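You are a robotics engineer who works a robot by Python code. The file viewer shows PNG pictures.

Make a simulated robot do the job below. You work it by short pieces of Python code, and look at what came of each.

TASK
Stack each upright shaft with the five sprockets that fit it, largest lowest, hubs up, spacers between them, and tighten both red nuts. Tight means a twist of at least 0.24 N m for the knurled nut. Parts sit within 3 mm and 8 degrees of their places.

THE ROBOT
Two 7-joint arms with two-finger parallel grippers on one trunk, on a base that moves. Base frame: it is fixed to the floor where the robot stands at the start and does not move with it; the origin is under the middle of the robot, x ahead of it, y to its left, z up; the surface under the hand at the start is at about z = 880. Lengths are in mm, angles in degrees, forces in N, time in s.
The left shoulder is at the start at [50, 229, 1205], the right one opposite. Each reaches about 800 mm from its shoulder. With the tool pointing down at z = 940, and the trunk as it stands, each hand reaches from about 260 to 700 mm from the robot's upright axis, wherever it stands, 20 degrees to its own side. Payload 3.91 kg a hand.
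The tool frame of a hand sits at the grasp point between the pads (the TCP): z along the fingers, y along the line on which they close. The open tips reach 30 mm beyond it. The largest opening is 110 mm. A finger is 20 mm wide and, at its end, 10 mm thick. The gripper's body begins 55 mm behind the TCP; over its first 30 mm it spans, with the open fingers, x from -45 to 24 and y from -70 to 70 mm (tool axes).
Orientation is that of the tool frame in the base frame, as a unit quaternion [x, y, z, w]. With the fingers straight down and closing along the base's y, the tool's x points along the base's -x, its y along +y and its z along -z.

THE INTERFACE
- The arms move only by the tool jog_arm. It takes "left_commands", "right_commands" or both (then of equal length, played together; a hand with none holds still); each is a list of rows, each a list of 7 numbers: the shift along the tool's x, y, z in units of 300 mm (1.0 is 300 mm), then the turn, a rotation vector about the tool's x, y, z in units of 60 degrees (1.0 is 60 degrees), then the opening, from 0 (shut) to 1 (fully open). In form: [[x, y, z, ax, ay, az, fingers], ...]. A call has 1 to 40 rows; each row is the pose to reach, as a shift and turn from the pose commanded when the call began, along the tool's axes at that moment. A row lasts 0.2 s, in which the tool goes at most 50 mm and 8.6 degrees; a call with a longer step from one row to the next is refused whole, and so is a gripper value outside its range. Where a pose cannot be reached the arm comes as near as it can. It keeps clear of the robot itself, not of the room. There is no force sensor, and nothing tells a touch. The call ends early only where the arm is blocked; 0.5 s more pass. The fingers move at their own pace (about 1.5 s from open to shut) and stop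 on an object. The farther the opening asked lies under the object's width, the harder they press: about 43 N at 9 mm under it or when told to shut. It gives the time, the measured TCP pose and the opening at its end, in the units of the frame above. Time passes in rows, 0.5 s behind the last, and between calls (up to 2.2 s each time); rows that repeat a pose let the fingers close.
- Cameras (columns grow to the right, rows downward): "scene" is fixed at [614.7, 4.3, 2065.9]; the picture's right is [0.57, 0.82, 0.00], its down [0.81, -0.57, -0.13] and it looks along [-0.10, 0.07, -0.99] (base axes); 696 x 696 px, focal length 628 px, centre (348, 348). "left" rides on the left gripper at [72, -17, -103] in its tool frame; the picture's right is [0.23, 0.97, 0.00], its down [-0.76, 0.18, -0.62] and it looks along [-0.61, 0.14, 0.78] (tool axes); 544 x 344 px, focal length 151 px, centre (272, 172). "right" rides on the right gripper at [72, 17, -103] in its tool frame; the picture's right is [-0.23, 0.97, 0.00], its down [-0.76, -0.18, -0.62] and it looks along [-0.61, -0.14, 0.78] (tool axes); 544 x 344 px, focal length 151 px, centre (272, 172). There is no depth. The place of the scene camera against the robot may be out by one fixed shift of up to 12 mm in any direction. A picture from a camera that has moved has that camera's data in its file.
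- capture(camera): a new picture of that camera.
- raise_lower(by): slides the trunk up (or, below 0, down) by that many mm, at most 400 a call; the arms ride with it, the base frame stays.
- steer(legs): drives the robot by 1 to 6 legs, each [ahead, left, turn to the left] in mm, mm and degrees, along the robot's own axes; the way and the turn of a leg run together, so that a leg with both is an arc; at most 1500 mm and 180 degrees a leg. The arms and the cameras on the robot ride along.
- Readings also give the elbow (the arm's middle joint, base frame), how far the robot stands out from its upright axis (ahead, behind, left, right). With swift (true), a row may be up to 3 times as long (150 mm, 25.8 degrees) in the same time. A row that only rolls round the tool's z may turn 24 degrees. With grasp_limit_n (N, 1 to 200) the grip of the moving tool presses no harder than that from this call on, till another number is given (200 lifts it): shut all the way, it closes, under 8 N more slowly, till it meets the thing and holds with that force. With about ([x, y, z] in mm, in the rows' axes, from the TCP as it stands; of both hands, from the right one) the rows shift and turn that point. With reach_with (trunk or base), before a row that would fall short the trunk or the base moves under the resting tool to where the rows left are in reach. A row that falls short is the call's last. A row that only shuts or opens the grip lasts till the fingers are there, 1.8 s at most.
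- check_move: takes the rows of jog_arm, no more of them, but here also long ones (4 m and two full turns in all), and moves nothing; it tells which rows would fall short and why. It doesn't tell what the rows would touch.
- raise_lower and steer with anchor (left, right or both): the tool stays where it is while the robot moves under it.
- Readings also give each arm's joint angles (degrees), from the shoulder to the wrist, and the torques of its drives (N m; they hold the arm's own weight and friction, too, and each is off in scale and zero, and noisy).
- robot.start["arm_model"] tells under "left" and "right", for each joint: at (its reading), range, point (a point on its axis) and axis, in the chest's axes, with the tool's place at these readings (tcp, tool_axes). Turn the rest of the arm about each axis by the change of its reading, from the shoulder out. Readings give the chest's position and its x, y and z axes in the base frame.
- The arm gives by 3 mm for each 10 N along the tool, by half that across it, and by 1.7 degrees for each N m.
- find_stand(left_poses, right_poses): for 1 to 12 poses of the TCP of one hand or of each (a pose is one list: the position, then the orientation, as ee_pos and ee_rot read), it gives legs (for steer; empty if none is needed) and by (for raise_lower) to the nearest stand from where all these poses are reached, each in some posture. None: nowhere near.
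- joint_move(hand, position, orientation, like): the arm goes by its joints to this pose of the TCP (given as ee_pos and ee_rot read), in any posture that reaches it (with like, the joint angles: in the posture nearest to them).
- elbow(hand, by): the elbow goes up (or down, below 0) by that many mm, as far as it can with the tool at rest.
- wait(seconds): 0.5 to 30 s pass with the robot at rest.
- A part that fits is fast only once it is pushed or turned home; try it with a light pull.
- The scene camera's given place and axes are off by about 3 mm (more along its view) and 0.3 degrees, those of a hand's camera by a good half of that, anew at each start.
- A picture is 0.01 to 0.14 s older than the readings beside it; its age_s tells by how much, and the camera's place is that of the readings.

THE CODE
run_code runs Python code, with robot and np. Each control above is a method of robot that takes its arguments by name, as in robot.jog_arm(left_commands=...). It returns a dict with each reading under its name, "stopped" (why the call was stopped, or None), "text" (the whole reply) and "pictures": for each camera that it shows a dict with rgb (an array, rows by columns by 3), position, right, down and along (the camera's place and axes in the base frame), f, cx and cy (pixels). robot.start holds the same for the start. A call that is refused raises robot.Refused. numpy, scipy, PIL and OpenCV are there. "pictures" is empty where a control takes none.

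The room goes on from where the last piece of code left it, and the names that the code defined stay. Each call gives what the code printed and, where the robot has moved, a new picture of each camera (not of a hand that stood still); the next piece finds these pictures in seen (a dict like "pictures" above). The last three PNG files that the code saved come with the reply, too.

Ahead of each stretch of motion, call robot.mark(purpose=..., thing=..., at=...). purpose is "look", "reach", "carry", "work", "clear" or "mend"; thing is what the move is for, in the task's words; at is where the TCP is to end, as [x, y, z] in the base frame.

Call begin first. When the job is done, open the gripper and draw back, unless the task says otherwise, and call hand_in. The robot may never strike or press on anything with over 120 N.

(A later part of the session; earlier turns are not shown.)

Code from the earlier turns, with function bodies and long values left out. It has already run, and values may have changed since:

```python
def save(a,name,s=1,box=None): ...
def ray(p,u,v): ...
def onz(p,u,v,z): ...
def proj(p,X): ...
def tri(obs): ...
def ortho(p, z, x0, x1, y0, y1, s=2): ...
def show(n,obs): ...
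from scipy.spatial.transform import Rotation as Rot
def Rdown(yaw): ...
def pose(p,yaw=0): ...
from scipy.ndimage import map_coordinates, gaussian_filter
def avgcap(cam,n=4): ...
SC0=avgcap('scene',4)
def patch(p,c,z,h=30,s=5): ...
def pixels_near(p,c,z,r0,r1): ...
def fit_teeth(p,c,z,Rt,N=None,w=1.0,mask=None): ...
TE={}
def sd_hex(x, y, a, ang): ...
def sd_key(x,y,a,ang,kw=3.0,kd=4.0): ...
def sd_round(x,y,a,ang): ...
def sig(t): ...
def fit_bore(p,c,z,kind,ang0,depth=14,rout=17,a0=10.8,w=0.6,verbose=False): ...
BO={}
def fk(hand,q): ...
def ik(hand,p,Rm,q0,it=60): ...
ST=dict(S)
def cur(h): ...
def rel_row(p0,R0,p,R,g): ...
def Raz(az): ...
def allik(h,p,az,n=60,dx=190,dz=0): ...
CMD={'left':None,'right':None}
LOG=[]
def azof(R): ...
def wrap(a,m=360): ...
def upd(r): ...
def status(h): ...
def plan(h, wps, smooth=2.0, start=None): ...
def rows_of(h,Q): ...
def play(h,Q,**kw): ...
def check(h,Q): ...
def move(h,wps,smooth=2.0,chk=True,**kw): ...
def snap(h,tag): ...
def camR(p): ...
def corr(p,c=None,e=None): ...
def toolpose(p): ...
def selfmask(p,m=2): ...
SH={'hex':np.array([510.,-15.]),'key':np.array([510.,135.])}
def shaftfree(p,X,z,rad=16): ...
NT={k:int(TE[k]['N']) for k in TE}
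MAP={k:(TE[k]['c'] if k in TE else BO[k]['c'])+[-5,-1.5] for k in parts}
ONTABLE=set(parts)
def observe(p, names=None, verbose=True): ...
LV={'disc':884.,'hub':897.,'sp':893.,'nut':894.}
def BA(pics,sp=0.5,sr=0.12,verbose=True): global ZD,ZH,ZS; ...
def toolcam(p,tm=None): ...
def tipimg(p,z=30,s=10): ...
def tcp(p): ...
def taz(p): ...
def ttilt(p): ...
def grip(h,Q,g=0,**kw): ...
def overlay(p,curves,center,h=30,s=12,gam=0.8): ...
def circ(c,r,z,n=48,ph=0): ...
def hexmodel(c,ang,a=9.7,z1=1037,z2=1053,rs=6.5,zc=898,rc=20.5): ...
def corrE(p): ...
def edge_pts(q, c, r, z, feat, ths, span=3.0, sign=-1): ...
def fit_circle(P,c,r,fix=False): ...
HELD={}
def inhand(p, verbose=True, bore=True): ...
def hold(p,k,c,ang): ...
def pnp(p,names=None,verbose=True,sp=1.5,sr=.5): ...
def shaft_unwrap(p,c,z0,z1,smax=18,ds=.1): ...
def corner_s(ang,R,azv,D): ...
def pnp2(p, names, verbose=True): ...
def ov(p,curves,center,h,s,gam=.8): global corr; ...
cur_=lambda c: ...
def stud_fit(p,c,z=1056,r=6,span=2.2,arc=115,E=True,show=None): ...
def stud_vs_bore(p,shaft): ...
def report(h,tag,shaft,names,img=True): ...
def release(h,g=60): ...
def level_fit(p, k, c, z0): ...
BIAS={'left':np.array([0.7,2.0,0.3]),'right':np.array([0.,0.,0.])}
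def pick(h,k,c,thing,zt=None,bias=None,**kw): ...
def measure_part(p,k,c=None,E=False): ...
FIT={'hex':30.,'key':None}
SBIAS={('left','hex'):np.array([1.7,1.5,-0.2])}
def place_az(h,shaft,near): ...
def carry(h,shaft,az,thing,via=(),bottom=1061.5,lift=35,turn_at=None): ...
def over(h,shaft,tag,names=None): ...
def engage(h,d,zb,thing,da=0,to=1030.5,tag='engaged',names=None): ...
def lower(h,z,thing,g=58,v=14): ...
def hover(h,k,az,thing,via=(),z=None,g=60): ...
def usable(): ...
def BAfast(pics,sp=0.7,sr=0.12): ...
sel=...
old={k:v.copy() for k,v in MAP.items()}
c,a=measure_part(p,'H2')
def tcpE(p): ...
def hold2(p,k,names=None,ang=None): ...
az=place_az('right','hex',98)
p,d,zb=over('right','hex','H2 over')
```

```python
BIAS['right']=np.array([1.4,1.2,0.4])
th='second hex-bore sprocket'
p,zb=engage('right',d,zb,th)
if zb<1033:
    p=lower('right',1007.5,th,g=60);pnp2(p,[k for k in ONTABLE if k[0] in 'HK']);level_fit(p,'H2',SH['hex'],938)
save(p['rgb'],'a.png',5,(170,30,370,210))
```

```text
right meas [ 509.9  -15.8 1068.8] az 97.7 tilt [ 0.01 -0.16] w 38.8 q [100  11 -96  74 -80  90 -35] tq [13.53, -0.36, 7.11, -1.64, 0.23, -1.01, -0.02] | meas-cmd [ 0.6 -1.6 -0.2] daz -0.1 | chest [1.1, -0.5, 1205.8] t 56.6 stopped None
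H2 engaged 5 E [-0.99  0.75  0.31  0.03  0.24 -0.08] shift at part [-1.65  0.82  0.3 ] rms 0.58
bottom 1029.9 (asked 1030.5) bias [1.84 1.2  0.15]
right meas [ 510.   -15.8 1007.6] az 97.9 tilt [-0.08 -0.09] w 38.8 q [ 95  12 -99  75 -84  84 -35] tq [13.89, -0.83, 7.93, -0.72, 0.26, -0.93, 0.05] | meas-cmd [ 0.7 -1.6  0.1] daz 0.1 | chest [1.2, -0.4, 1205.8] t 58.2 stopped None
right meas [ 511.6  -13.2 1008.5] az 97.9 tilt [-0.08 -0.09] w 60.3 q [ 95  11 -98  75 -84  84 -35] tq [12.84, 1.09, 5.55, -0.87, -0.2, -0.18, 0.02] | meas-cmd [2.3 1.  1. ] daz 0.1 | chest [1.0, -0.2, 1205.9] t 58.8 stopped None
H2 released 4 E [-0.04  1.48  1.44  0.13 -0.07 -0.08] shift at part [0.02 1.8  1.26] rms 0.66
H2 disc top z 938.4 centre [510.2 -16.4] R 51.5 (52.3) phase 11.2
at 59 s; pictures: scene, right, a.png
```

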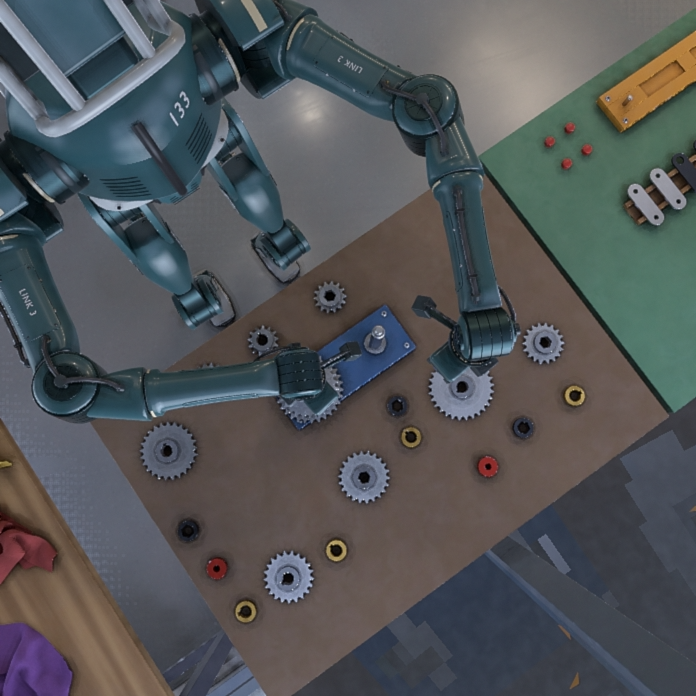

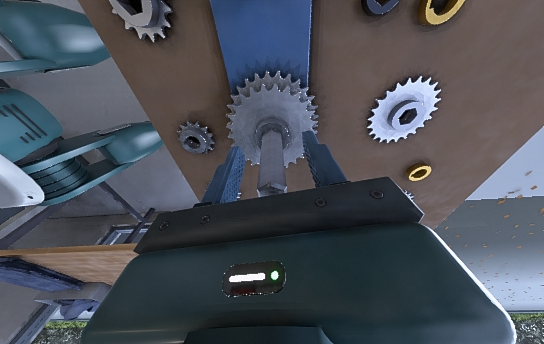

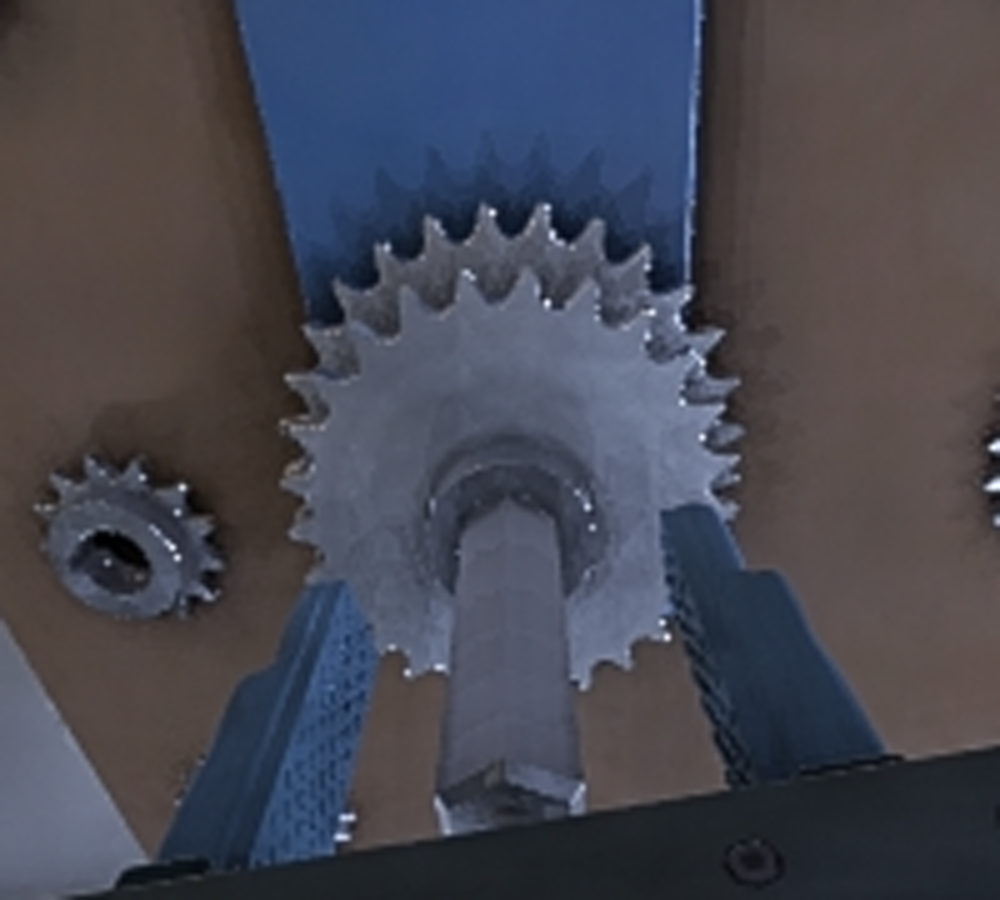

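```python
p,c,a=hover('right','d4',80,'hex spacer',via=[dict(z=1102),dict(p=(535,-110,1098),az=92)],g=58)
```

```text
right meas [ 596.9 -345.1  944.5] az 80.0 tilt [-0.15  0.18] w 58.4 q [  87   38 -100   53  -84   79  -65] tq [13.23, 1.3, 4.05, -1.11, -0.21, -0.17, 0.05] | meas-cmd [ 2.4 -0.2 -0.5] daz 0.0 | chest [-1.5, 0.7, 1206.8] t 62.2 stopped None
TCP-cmd [ 3.16 -0.02 -0.49] az 80.16
d4 centre [ 596.06 -346.18] -map [ 0.2  -2.51] ang 69.3 (map 70.9, bore 69.3) bore c [ 596.06 -346.18] a 10.53
at 62 s; pictures: scene, right, a.png
```

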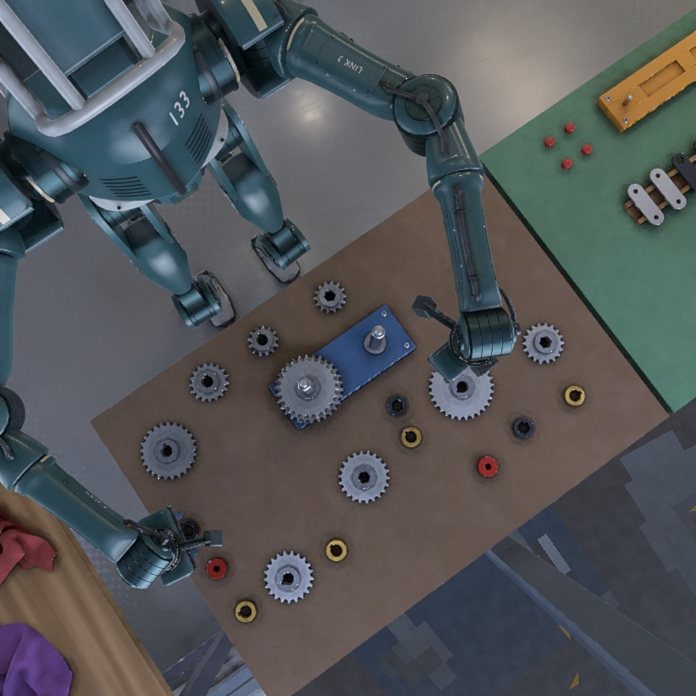

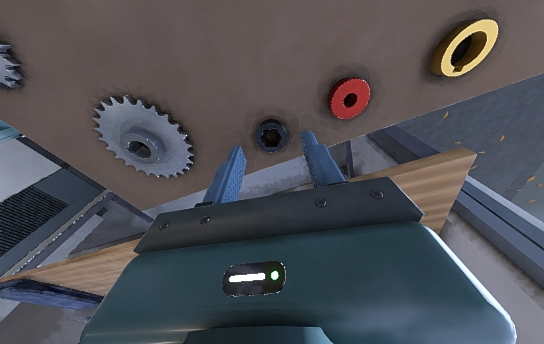

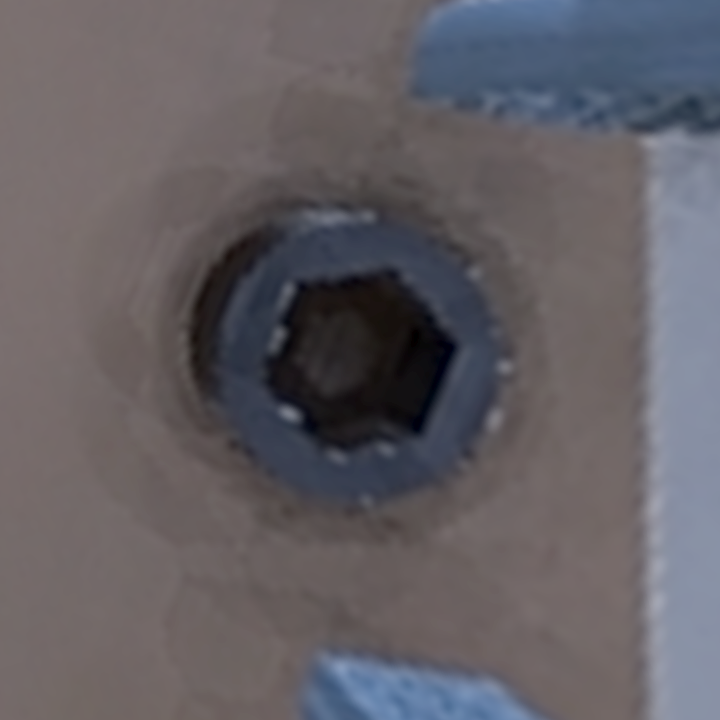

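```python
q=corr(SC0)
for k in ['d2','d3','d4']:
    b=fit_bore(q,MAP[k],LV['sp'],'hex',BO[k]['ang'],depth=12,a0=10.3);print(k,b['c'],b['c']-MAP[k],b['ang']);MAP[k]=b['c']
th='hex spacer'
p=pick('right','d4',(MAP['d4']+c)/2,th)
hold2(p,'d4',['K2','n2','b4']);print(HELD['right'])
```

```text
d2 [797.90000344 268.68286977] [ 0.70259277 -0.26817126] 45.459813862651274
d3 [630.45474216 100.71313098] [ 0.1068892  -0.77026201] 30.84578525780076
d4 [ 595.8276907 -346.0074715] [-0.03806553 -2.33756946] 40.888026466107796
right meas [ 594.5 -349.3  912.6] az 80.0 tilt [-0.15  0.18] w 34.3 q [  84   37 -101   51  -85   76  -66] tq [12.98, 1.79, 3.9, -1.23, -0.19, -0.25, 0.0] | meas-cmd [-0.  -2.   0.2] daz 0.0 | chest [-1.5, 0.7, 1206.8] t 64.1 stopped None
TCP [ 593.94 -347.59  911.21] -cmd [-0.61 -0.3  -1.19] az 80.18
d4 gripped 2 E [ 1.08  0.77  0.14  0.05 -0.18 -0.08] shift at part [ 1.4   0.93 -0.01] rms 0.65
d4 centre [ 595.96 -345.16] -map [0.13 0.85] ang 71.8 (map 70.9, bore 71.8) bore c [ 595.96 -345.16] a 10.45 
held d4 off [ 1.56  0.4  28.  ] z0 911.19 bias [ 0.71  0.61 -1.21]
{'k': 'd4', 'z0': np.float64(911.1943721059247), 'az0': np.float64(80.17689085172762), 'off': array([ 1.55837419,  0.39734842, 28.00472309]), 'ang': np.float64(71.81064095777191)}
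at 64 s; pictures: scene, right
```

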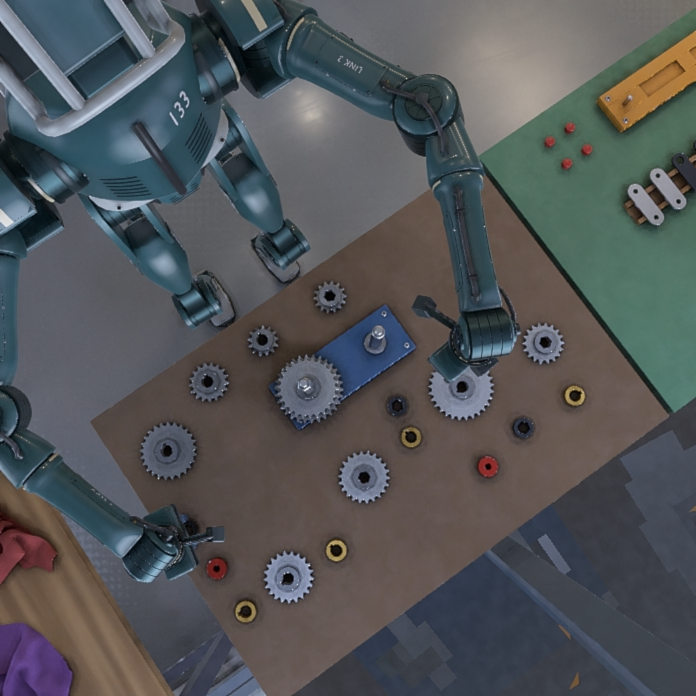

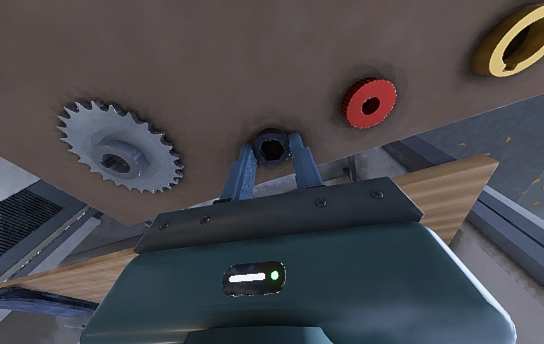

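```python
HELD['right']['ang']=70.8
az=place_az('right','hex',98);print(az)
SBIAS['right','hex']=np.array([1.4,0.9,0.4])
r=carry('right','hex',az,th,via=[(548,-150)])
p,d,zb=over('right','hex','d4 over')
```

```text
99.22689085172763
right meas [ 509.3  -19.2 1091.8] az 99.2 tilt [-0.15 -0.17] w 34.4 q [103  12 -96  74 -77  91 -38] tq [12.66, 0.98, 4.99, -2.12, -0.21, -0.22, 0.01] | meas-cmd [ 0.1 -0.3  0.1] daz 0.0 | chest [-0.7, -0.2, 1205.2] t 67.2 stopped None
d4 over 4 E [-0.06  0.25  0.41  0.   -0.01 -0.03] shift at part [-0.09  0.26  0.41] rms 0.49
TCP [ 509.86  -17.19 1091.75] az 99.35 tilt [-0.04 -0.14] {'pred': [509.98, -15.65], 'pang': 89.97, 'bore': [509.57, -15.52], 'bang': 90.16, 'a': 11.12, 'bottom': 1061.24}
bias [0.61 1.97 0.46] err [ 0.81 -1.01] bottom 1061.6 cmd [ 509.16  -18.9  1091.69] 99.2
at 67 s; pictures: scene, right, a.png
```

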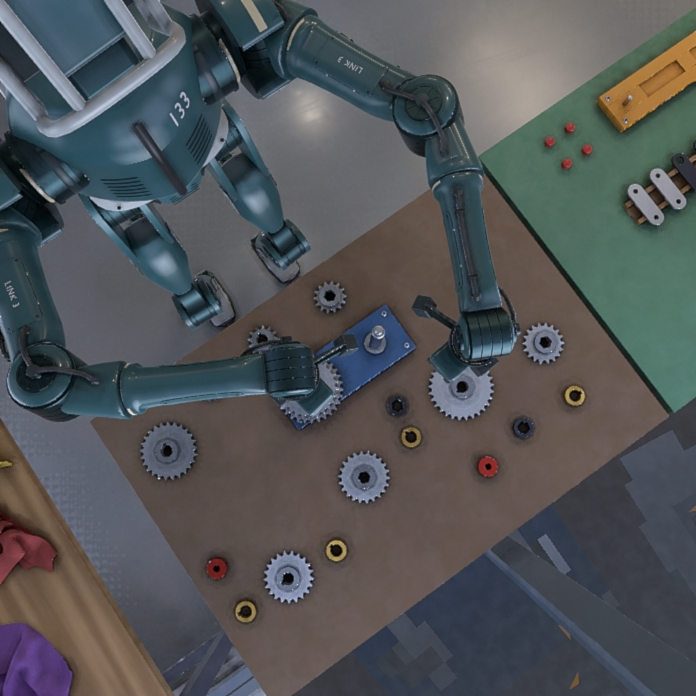

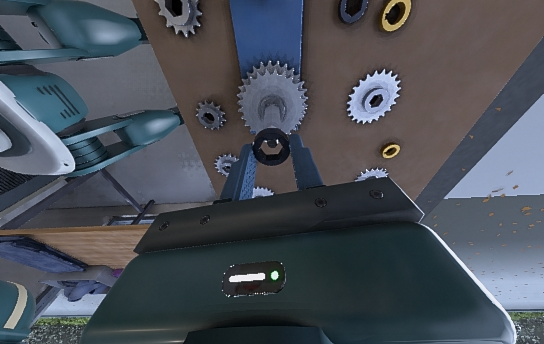

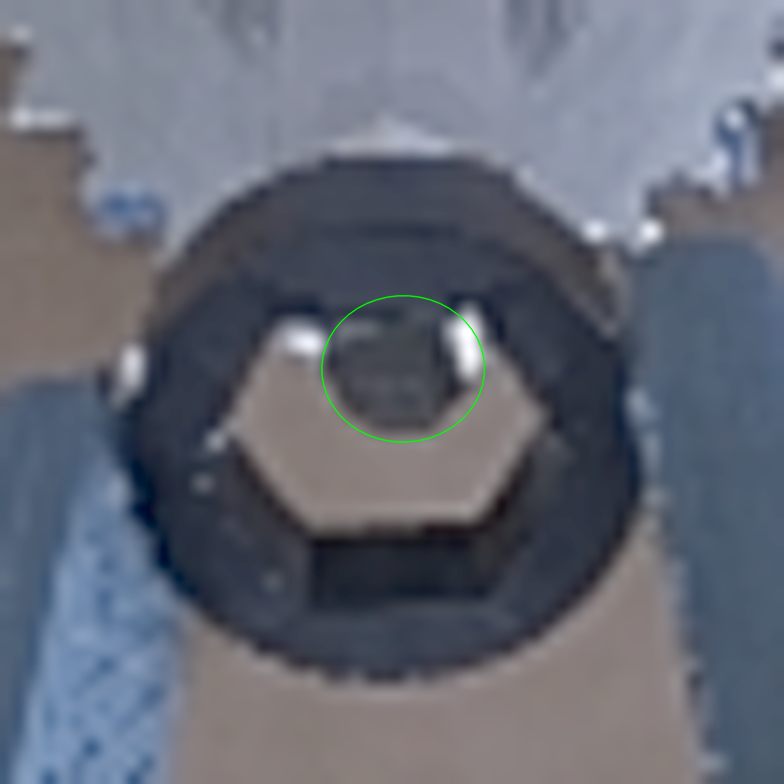

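```python
p,zb=engage('right',d*0.8,zb,th)
if zb<1033:
    p=lower('right',1007.5,th,g=60);pnp2(p,[k for k in ONTABLE if k[0] in 'HK'])
c=SH['hex']
save(ov(p,[(circ(c,18,z),col) for z,col in [(950.6,(0,255,0)),(962.6,(255,255,0))]],np.r_[c,955],36,12,.7),'a.png')
```

```text
right meas [ 510.6  -19.1 1061.2] az 99.2 tilt [-0.15 -0.17] w 34.4 q [100  12 -97  75 -79  88 -37] tq [12.92, 1.42, 5.34, -1.63, -0.26, -0.27, 0.01] | meas-cmd [0.8 0.6 0.7] daz 0.0 | chest [-0.7, -0.2, 1205.2] t 68.9 stopped None
d4 engaged 4 E [ 0.07  0.39 -0.03  0.07 -0.05 -0.07] shift at part [ 0.09  0.55 -0.12] rms 0.43
bottom 1030.7 (asked 1030.5) bias [0.82 1.7  0.64]
right meas [ 510.8  -19.5 1008.7] az 99.2 tilt [-0.15 -0.17] w 34.4 q [  96   12 -100   76  -83   84  -37] tq [12.64, 0.5, 5.95, -1.59, -0.13, -0.32, -0.04] | meas-cmd [1.  0.2 1.2] daz 0.0 | chest [-0.7, -0.2, 1205.2] t 70.4 stopped None
right meas [ 510.9  -19.5 1008.7] az 99.2 tilt [-0.15 -0.17] w 59.6 q [  96   12 -100   76  -83   83  -37] tq [12.59, 0.68, 5.45, -1.44, -0.2, -0.14, -0.03] | meas-cmd [1.1 0.2 1.2] daz 0.0 | chest [-0.8, -0.2, 1205.3] t 71.2 stopped None
d4 released 4 E [-0.41  0.23  0.93 -0.02  0.06 -0.01] shift at part [-0.57  0.18  0.97] rms 0.38
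at 71 s; pictures: scene, right, a.png
```

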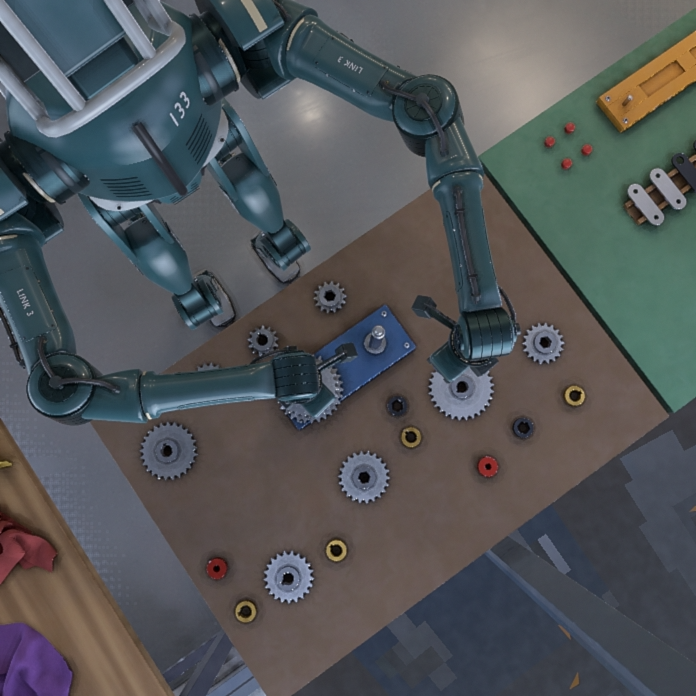

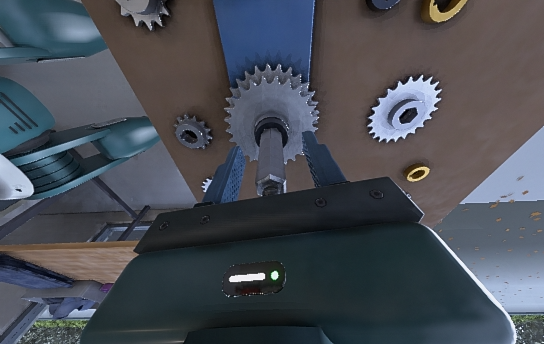

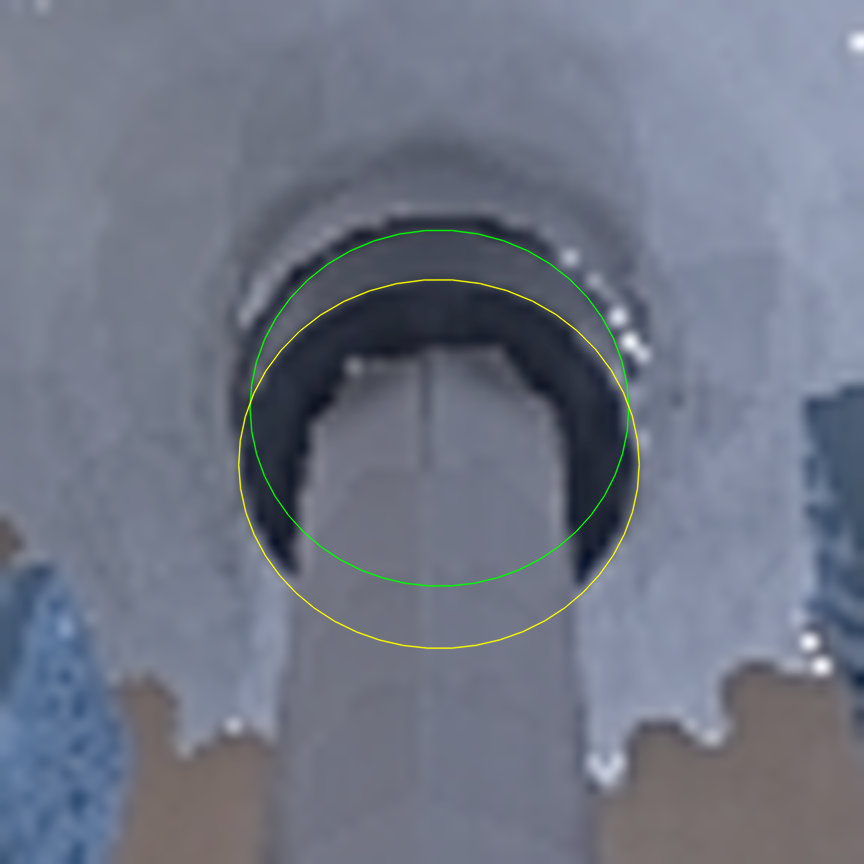

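```python
robot.mark(purpose='clear',thing='hex spacer',at=[521,-87,1104])
r=move('right',[dict(z=1104),dict(p=(521,-87,1104),az=95,g=62)])
p=snap('right','wait')
ims=[]
for q in [x for x in LOG if x['tag'] in ('H1 over','H1 try3','d1 over','d1 engaged','H1 engaged')]+[LOG[1]]:
    s,im,azv,D=shaft_unwrap(q,SH['key'],960,1030)
    pr_=im[10:80].mean(0);g=np.gradient(gaussian_filter(pr_.mean(1),2))
    pk=[i for i in range(1,len(g)-1) if abs(g[i])>abs(g[i-1]) and abs(g[i])>=abs(g[i+1]) and abs(g[i])>.5]
    print(q['tag'],'view az %.1f D %.0f'%(azv,D),[(round(s[i],1),round(float(g[i]),1)) for i in pk]);ims.append(np.clip(im*1.6,0,255).astype(np.uint8)[:100])
save(np.vstack(ims),'a.png',2)
```

```text
right meas [ 521.4  -85.2 1108.2] az 94.6 tilt [0.23 0.25] w 62.1 q [104  22 -94  78 -77  93 -39] tq [12.18, -0.16, 5.26, -2.02, -0.17, -0.18, 0.02] | meas-cmd [0.4 1.8 4.2] daz -0.4 | chest [-0.8, -0.2, 1205.2] t 73.0 stopped None
H1 over view az 70.1 D 198 [(np.float64(-9.6), 0.6), (np.float64(-6.7), -2.8), (np.float64(-1.4), 2.1), (np.float64(10.7), 0.9)]
H1 engaged view az 70.5 D 197 [(np.float64(-9.3), 1.7), (np.float64(-6.1), -3.9), (np.float64(-0.7), 2.6), (np.float64(2.5), -0.6), (np.float64(11.2), 0.7)]
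H1 try3 view az 69.5 D 194 [(np.float64(-11.3), -0.6), (np.float64(-9.3), 1.2), (np.float64(-6.5), -3.4), (np.float64(-1.1), 2.4), (np.float64(2.0), -0.6), (np.float64(11.1), 0.9)]
d1 over view az 70.6 D 199 [(np.float64(-6.7), -2.2), (np.float64(-1.2), 2.1), (np.float64(10.8), 0.7)]
d1 engaged view az 70.6 D 199 [(np.float64(-9.5), 2.0), (np.float64(-6.4), -4.0), (np.float64(-0.9), 2.6), (np.float64(2.2), -0.6), (np.float64(11.0), 0.7)]
start view az 52.8 D 313 [(np.float64(-13.1), 0.7), (np.float64(-10.5), -3.3), (np.float64(-4.0), 3.3), (np.float64(0.0), -0.8), (np.float64(10.9), 0.8)]
at 73 s; pictures: scene, right, a.png
```

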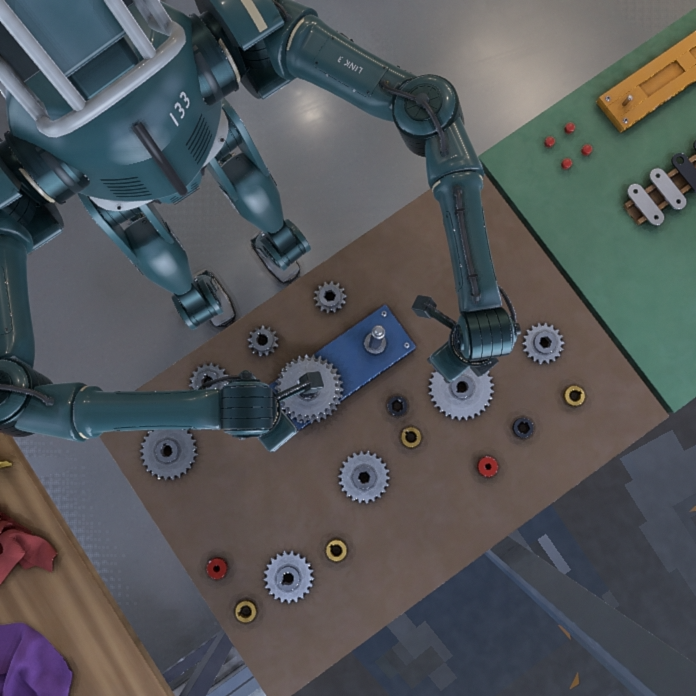

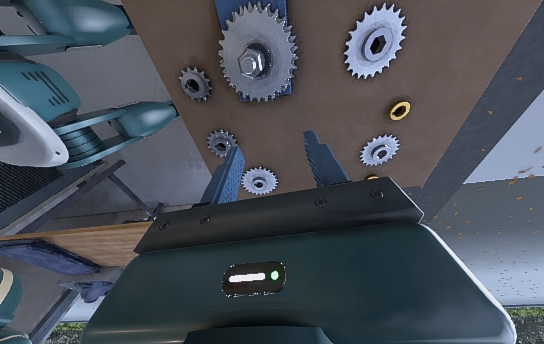

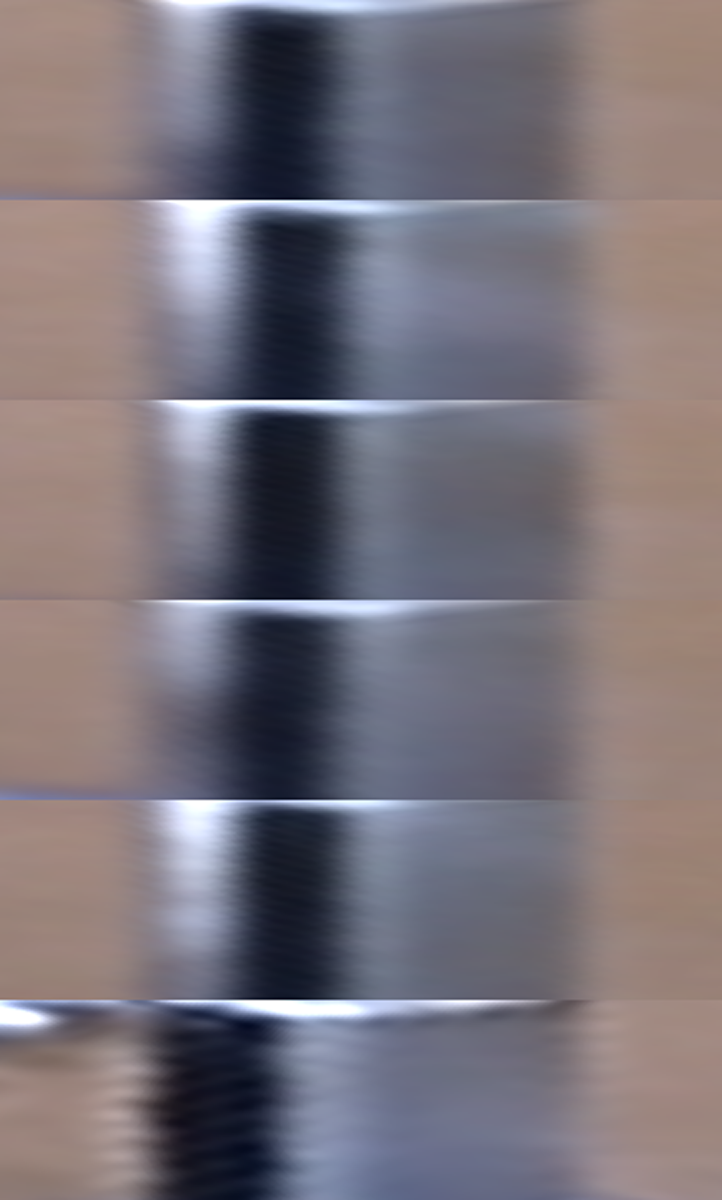

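```python
FIT['key']=269.5
def trial(h,seq,off):
    p0,a0=CMD[h];R0=Raz(a0);rows=[];pa=a0
    for (x,y,z,az) in seq:
        rows.append([float(v) for v in list(R0.inv().apply(np.array([x-off[0],y-off[1],z])-p0)/300)+[0,0,-(az-a0)/60,0.55]])
    return robot.check_move(**{h+'_commands':rows})['text']
def seq_for(k,azp,shaft,azs):
    m=MAP[k];s=SH[shaft];mid=(m+s)/2
    return [(*m,1000,azp),(*m,914,azp),(*m,955,azp),(*mid,1105,(azp+azs)/2),(*s,1105,azs),(*s,1007,azs)]
off=(180,60)
for h,k,azp,sh,azs in [('right','H3',95,'hex',88),('left','d2',185,'hex',199),('left','H4',200,'hex',194),('left','d3',170,'hex',199),('right','d3',70,'hex',99),('left','K1',190,'key',177),
  ('right','b3',20,'key',93),('right','K2',0,'key',107),('right','K2',-40,'key',67),('left','b1',50,'key',233),('left','b1',240,'key',63),('right','K3',70,'key',65),('right','b4',60,'key',76)]:
    print(h,k,azp,azs,':',trial(h,seq_for(k,azp,sh,azs),off))
```

```text
right H3 95 88 : every row is in reach
left d2 185 199 : every row is in reach
left H4 200 194 : every row is in reach
left d3 170 199 : every row is in reach
right d3 70 99 : every row is in reach
left K1 190 177 : every row is in reach
right b3 20 93 : every row is in reach
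right K2 0 107 : every row is in reach
right K2 -40 67 : every row is in reach
left b1 50 233 : every row is in reach
left b1 240 63 : every row is in reach
right K3 70 65 : every row is in reach
right b4 60 76 : every row is in reach
at 73 s; pictures: scene
```

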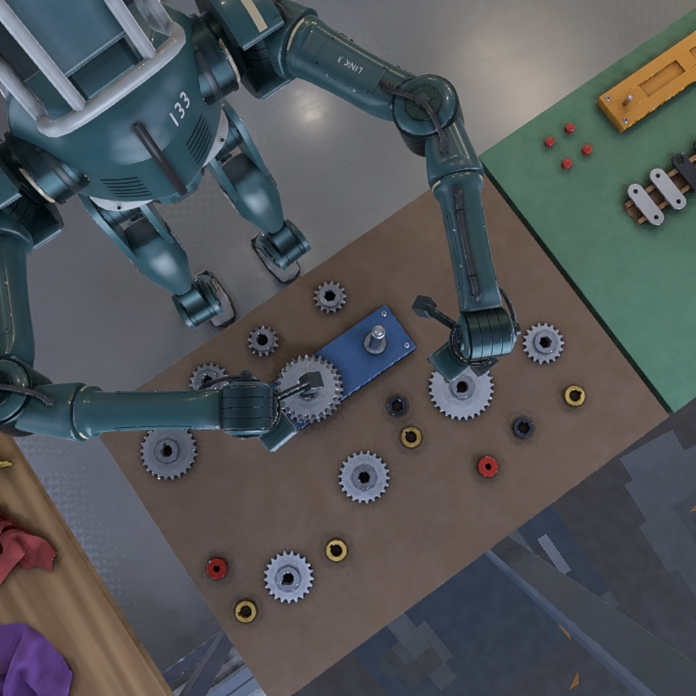

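```python
for h,k,azp,sh,azs in [('right','K4',-20,'key',90),('right','K5',0,'key',95),('left','H5',100,'hex',95),('left','n1',185,'key',185)]:
    print(h,k,azp,azs,':',trial(h,seq_for(k,azp,sh,azs),off))
def step(dx,dy,thing,h):
    b0=np.array(ST['robot x, y, heading'],float);c=CMD[h][0]+[dx,dy,0]
    robot.mark(purpose='reach',thing=thing,at=[float(v) for v in c])
    r=robot.steer(legs=[[dx,dy,0]]);upd(r);print(r['text'])
    b1=np.array(ST['robot x, y, heading'],float);dh=b1[2]-b0[2];Rz=Rot.from_euler('z',dh,degrees=True)
    for hh in CMD:
        p_,a_=CMD[hh];CMD[hh]=(Rz.apply(p_-np.r_[b0[:2],0])+np.r_[b1[:2],0],a_+dh);status(hh)
step(180,60,'third hex-bore sprocket','right')
for h in ['left','right']:
    p=snap(h,'stand2');dP=pnp2(p,[k for k in ONTABLE if k[0] in 'HK']);T,R=tcpE(p);print(h,np.round(T-CMD[h][0],2),taz(p)-CMD[h][1],ttilt(p))
```

```text
right K4 -20 90 : right hand would fall short: row 1, 2, 3, 4 (row 1: joint 4 at its end (1 is at the shoulder); short by 73.0 mm and 23.0 degrees; another posture of the arm reaches the last pose; with reach_with the robot looks for a place from which the rows are in reach)
right K5 0 95 : right hand would fall short: row 1, 2, 3, 4 (row 1: joint 4 at its end (1 is at the shoulder); short by 30.0 mm and 8.0 degrees; another posture of the arm reaches the last pose; with reach_with the robot looks for a place from which the rows are in reach)
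left H5 100 95 : every row is in reach
left n1 185 185 : every row is in reach
clock: 74.9
left_ee_pos: [796.2, 268.1, 1099.0]
left_ee_rot: [-0.044, 0.999, 0.0, 0.002]
left_gripper_width: 58.2
left_joint angles: [105.0, 21.4, -105.8, 49.7, 107.0, -91.3, 31.7]
left_joint torques: [17.11, -0.43, 3.49, -1.17, -0.01, -0.01, -0.04]
left_elbow: [517.9, 384.4, 1276.8]
right_ee_pos: [704.5, -24.4, 1105.9]
right_ee_rot: [0.678, 0.735, 0.003, 0.0]
right_gripper_width: 62.1
right_joint angles: [104.0, 21.5, -94.6, 77.8, -77.4, 93.1, -38.6]
right_joint torques: [12.76, 0.8, 5.51, -1.87, -0.11, -0.16, -0.03]
right_elbow: [518.4, -263.1, 1275.5]
trunk travel left (down, up): [-425.0, 78.0]
robot x, y, heading: [181.2, 59.6, 0.2]
stands out: [660.0, 295.0, 392.0, 388.0]
chest position: [181.7, 61.2, 1204.6]
chest axes: [[1.0, 0.0, -0.0003], [0.0, 1.0, -0.0002], [0.0003, 0.0002, 1.0]]
left meas [ 796.2  268.1 1099. ] az -175.0 tilt [0.23 0.01] w 58.2 q [ 105   21 -106   50  107  -91   32] tq [17.11, -0.43, 3.49, -1.17, -0.01, -0.01, -0.04] | meas-cmd [ 0.7 -1.1 -1. ] daz -0.2 | chest [181.7, 61.2, 1204.6] t 74.9 stopped None
right meas [ 704.5  -24.4 1105.9] az 94.6 tilt [0.23 0.25] w 62.1 q [104  22 -95  78 -77  93 -39] tq [12.76, 0.8, 5.51, -1.87, -0.11, -0.16, -0.03] | meas-cmd [2.  1.7 1.9] daz -0.6 | chest [181.7, 61.2, 1204.6] t 74.9 stopped None
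stand2 2 E [ 0.24 -0.33 -0.24 -0.08 -0.02 -0.02] shift at part [ 0.29 -0.54 -0.25] rms 0.39
left [ 2.04  1.55 -0.99] -360.1801397629318 [0.08 0.04]
stand2 6 E [ 0.86 -0.    0.64  0.09 -0.11 -0.13] shift at part [0.94 0.23 0.51] rms 0.75
right [1.17 2.89 2.65] -0.43634784327190346 [0.08 0.17]
at 75 s; pictures: scene, right, left
```

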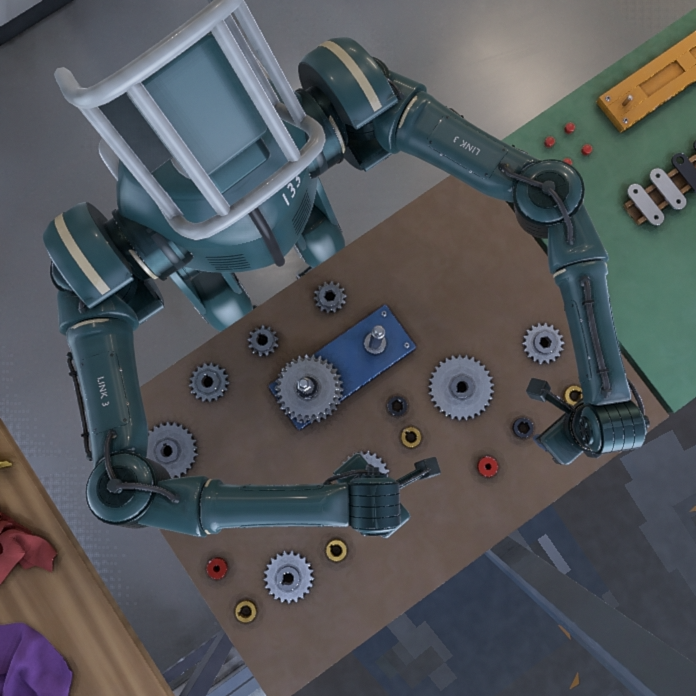

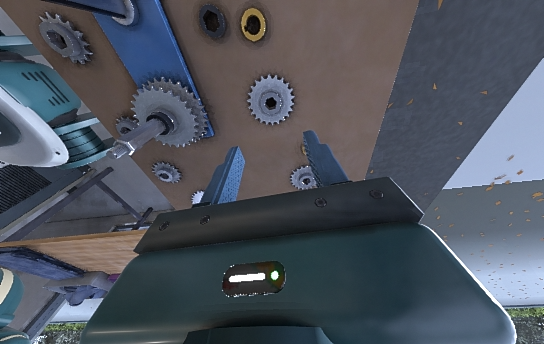

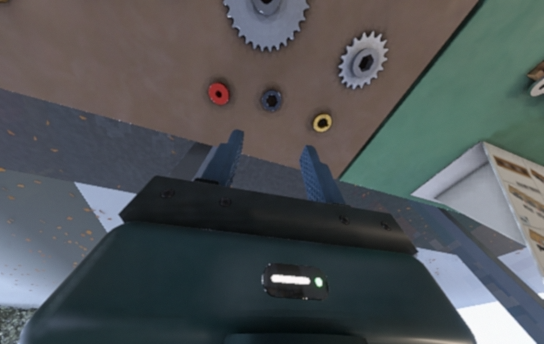

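```python
CMD['left']=(np.array([796.6,268.3,1100.]),185.);CMD['right']=(np.array([702.6,-26.7,1104.]),95.)
th='third hex-bore sprocket'
p,c,a=hover('right','H3',95,th,g=62)
```

```text
right meas [702.2 -25.4 953.8] az 94.6 tilt [0.23 0.25] w 62.1 q [  90   22 -101   80  -88   79  -37] tq [12.94, 0.72, 5.79, -0.88, -0.15, -0.13, 0.0] | meas-cmd [1.8 2.3 3.8] daz -0.4 | chest [181.9, 61.1, 1204.6] t 76.8 stopped None
TCP-cmd [1.89 2.12 3.04] az 94.75
H3 centre [701.77 -27.98] -map [-0.07 -1.5 ] ang 216.9 (map 216.7, bore 216.2) bore c [701.59 -27.97] a 10.65 R 43.73
at 77 s; pictures: scene, right, a.png
```

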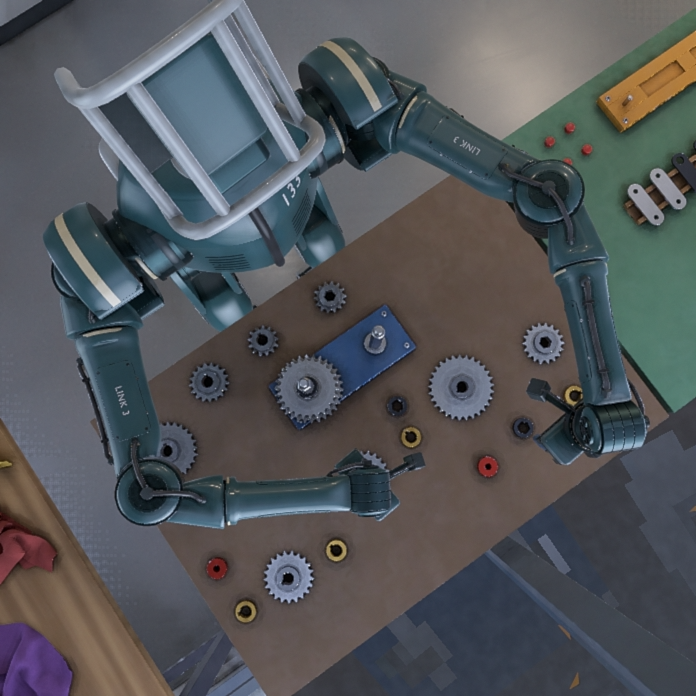

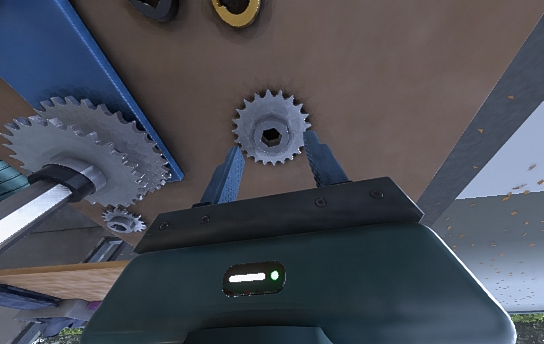

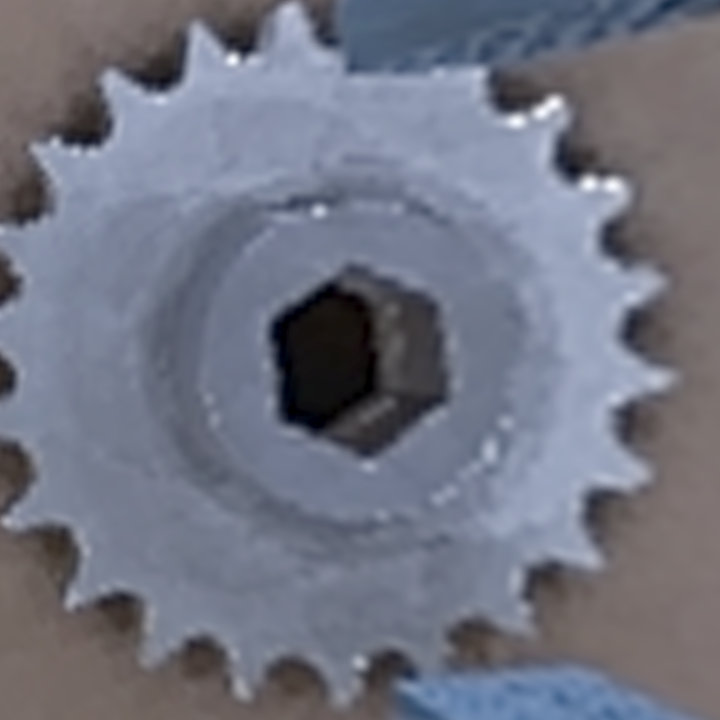

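```python
p=pick('right','H3',MAP['H3'],th,bias=np.array([1.5,2.8,1.8]))
hold2(p,'H3',['H3','K3','K5','K4'])
```

```text
right meas [701.7 -27.1 919.1] az 94.6 tilt [0.07 0.25] w 39.6 q [  86   21 -102   78  -90   76  -37] tq [12.68, 0.41, 5.4, -0.6, -0.27, -0.27, 0.02] | meas-cmd [1.4 2.2 2.9] daz -0.4 | chest [182.0, 61.1, 1204.6] t 78.6 stopped None
TCP [703.19 -25.23 916.27] -cmd [2.85 4.05 0.09] az 94.73
H3 gripped 2 E [-1.17 -0.64  0.52 -0.07  0.1  -0.05] shift at part [-1.46 -0.8   0.64] rms 0.51
H3 centre [701.83 -26.5 ] -map [-0.   -0.02] ang 216.7 (map 216.7, bore 216.5) bore c [701.83 -26.4 ] a 10.60 R 43.22
held H3 off [-5.4e-01  2.0e-02  2.8e+01] z0 916.91 bias [1.44 3.29 0.72]
at 79 s; pictures: scene, right
```

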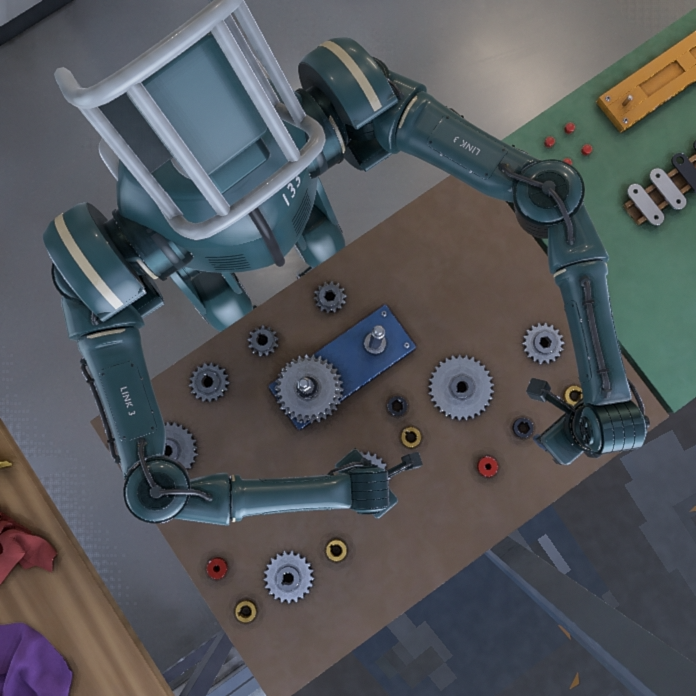

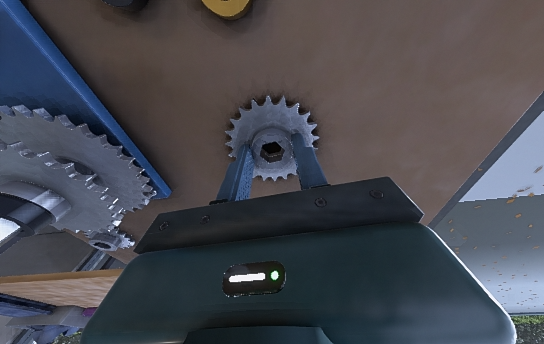

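```python
RB={'left':0.3,'right':-0.72}
def hold3(p,k,names=None,ang=None,dz=None):
    h=p['hand'];nm=[n for n in ONTABLE if n[0] in 'HK'] if names is None else names
    try: pnp2(p,nm)
    except Exception as e: print('no pnp');p['E']=np.zeros(6)
    T,R=tcpE(p);zs=[T[2],p['ee'][0][2]-(0 if h=='left' else .5)];ws=[2,1]
    if k in TE:
        q=corrE(p);M=selfmask(p,1.5);c=MAP[k]
        for i in range(2): t=fit_teeth(q,c,LV['disc'],TE[k]['R']+3,N=NT[k],w=1,mask=lambda U,V,X:M[V,U]);c=t['c']
        D=q['position'][2]-LV['disc'];zs.append(T[2]+D*((TE[k]['R']+RB[h])/t['R']-1));ws.append(4*(TE[k]['R']/50)**2)
    z=np.average(zs,weights=ws);print('z estimates',np.round(zs,1));p['E']=p['E']+[0,0,z-T[2],0,0,0]
    c,a=measure_part(p,k,E=True);T,R=tcpE(p)
    HELD[h]=dict(k=k,z0=T[2],az0=taz(p),off=R.T@(np.r_[c,T[2]-28]-T),ang=a if ang is None else ang);ONTABLE.discard(k)
    print('held',k,'off',np.round(HELD[h]['off'],2),'z0 %.2f'%T[2],'bias',np.round(T-CMD[h][0],2),'daz %.2f'%wrap(taz(p)-CMD[h][1]))
    HELD[h]['daz']=wrap(taz(p)-CMD[h][1])
def place_az(h,shaft,near):
    H=HELD[h];M=60 if shaft=='hex' else 360
    az=H['az0']+FIT[shaft]-H['ang']-H.get('daz',0)
    return near+wrap(az-near,M)
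ONTABLE.add('H3');hold3(p,'H3',['H3','K3','K5','K4'])
SBIAS['right','hex']=np.array([1.4,3.0,1.5])
az=place_az('right','hex',88);print(az)
r=carry('right','hex',az,th,via=[(625,-22)])
p,d,zb=over('right','hex','H3 over')
```

```text
H3 gripped 2 E [-1.17 -0.64  0.52 -0.07  0.1  -0.05] shift at part [-1.46 -0.8   0.64] rms 0.51
z estimates [916.9 918.6 918.1]
H3 centre [701.76 -26.97] -map [-0.07 -0.49] ang 216.7 (map 216.7, bore 216.5) bore c [701.75 -26.92] a 10.67 R 43.50
held H3 off [-1.  -0.1 28. ] z0 917.78 bias [1.44 3.29 1.6 ] daz -0.27
88.26515298435493
right meas [ 510.1  -15.3 1098.5] az 88.2 tilt [0.01 0.32] w 39.6 q [108  32 -91 123 -72  89   2] tq [9.85, 0.75, 5.59, -2.55, -0.25, -0.26, 0.01] | meas-cmd [0.7 3.1 1.3] daz -0.0 | chest [181.7, 60.3, 1201.9] t 81.3 stopped None
H3 over 4 E [ 0.55  0.33  0.71  0.01 -0.05 -0.07] shift at part [0.58 0.37 0.68] rms 0.59
TCP [ 509.68  -13.91 1097.95] az 88.21 tilt [0.06 0.4 ] {'pred': [509.58, -14.71], 'pang': 210.21, 'teeth': [509.44, -14.81], 'tang': 210.12, 'R': 43.31, 'bore': [509.34, -15.44], 'bang': 209.89, 'a': 10.14, 'bottom': 1060.85}
bias [0.83 4.86 1.45] err [ 0.68 -1.96] bottom 1061.5 cmd [ 509.43  -18.4  1097.18] 88.3
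at 81 s; pictures: scene, right, a.png
```

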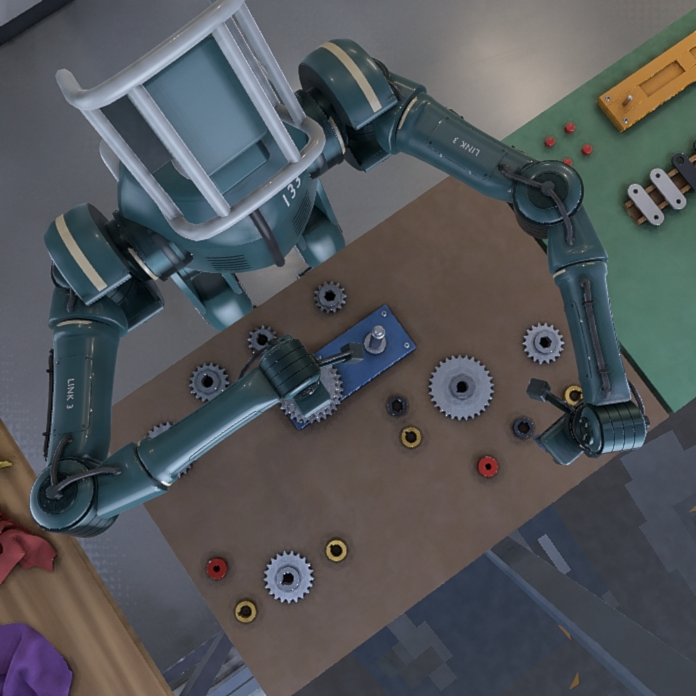

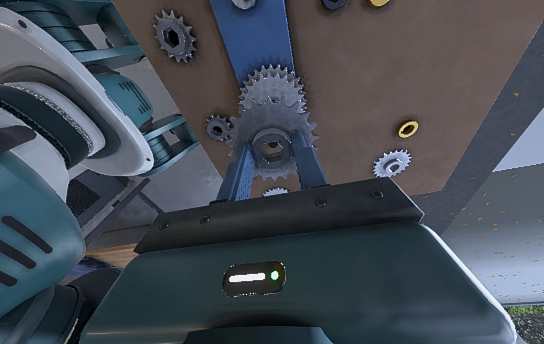

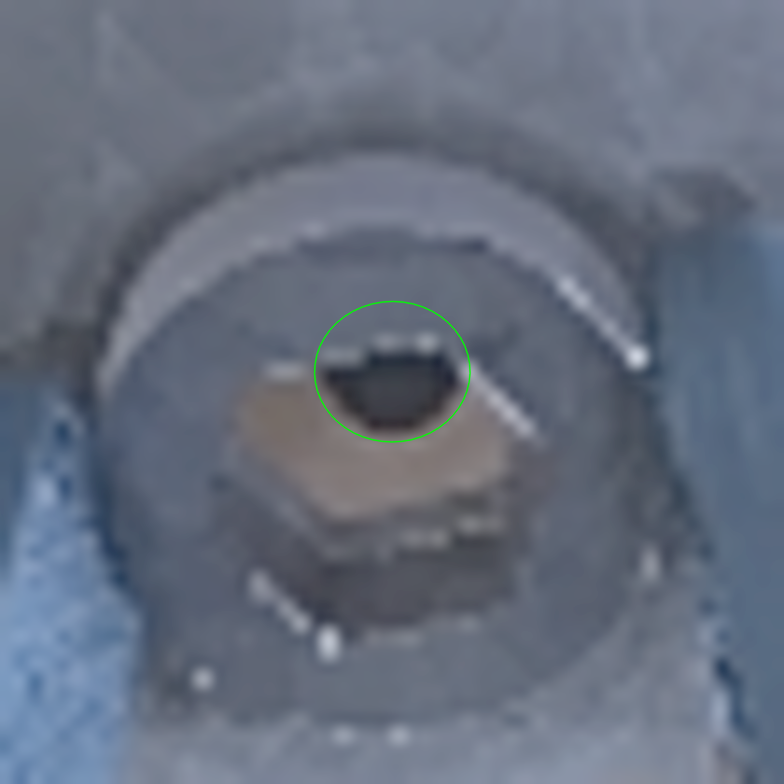

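```python
p,zb=engage('right',d,zb,th)
if zb<1033:
    p=lower('right',1005.3,th,g=60);pnp2(p,[k for k in ONTABLE if k[0] in 'HK']);level_fit(p,'H3',SH['hex'],968)
save(p['rgb'],'a.png',5,(170,30,370,210))
```

```text
right meas [ 510.3  -17.5 1068.6] az 88.2 tilt [0.01 0.32] w 39.6 q [105  33 -95 124 -77  85   2] tq [10.07, -0.02, 5.84, -1.98, -0.41, -0.09, 0.0] | meas-cmd [0.2 2.9 2.4] daz -0.0 | chest [181.6, 60.9, 1205.4] t 83.0 stopped None
H3 engaged 4 E [ 0.24  1.05  0.71  0.13  0.02 -0.09] shift at part [0.08 1.38 0.56] rms 0.63
bottom 1031.1 (asked 1030.5) bias [1.32 4.65 2.06]
right meas [ 511.1  -17.6 1007.4] az 88.2 tilt [0.01 0.49] w 39.6 q [  99   32 -100  125  -87   81    4] tq [10.01, 1.14, 5.21, -1.73, -0.75, 0.05, -0.03] | meas-cmd [1.  2.8 2.1] daz -0.0 | chest [181.6, 61.1, 1205.5] t 84.6 stopped None
right meas [ 511.5  -19.3 1008. ] az 88.1 tilt [0.41 0.24] w 59.6 q [  99   32 -100  125  -88   81    4] tq [9.71, -0.19, 5.07, -0.84, -0.19, -0.15, 0.0] | meas-cmd [1.4 1.1 2.7] daz -0.2 | chest [181.6, 60.9, 1205.5] t 85.4 stopped None
H3 released 4 E [ 0.48  0.66  0.42  0.06 -0.03 -0.18] shift at part [0.32 0.85 0.34] rms 0.54
H3 disc top z 967.9 centre [510.6 -16.4] R 44.4 (44.3) phase 13.2
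at 85 s; pictures: scene, right, a.png
```

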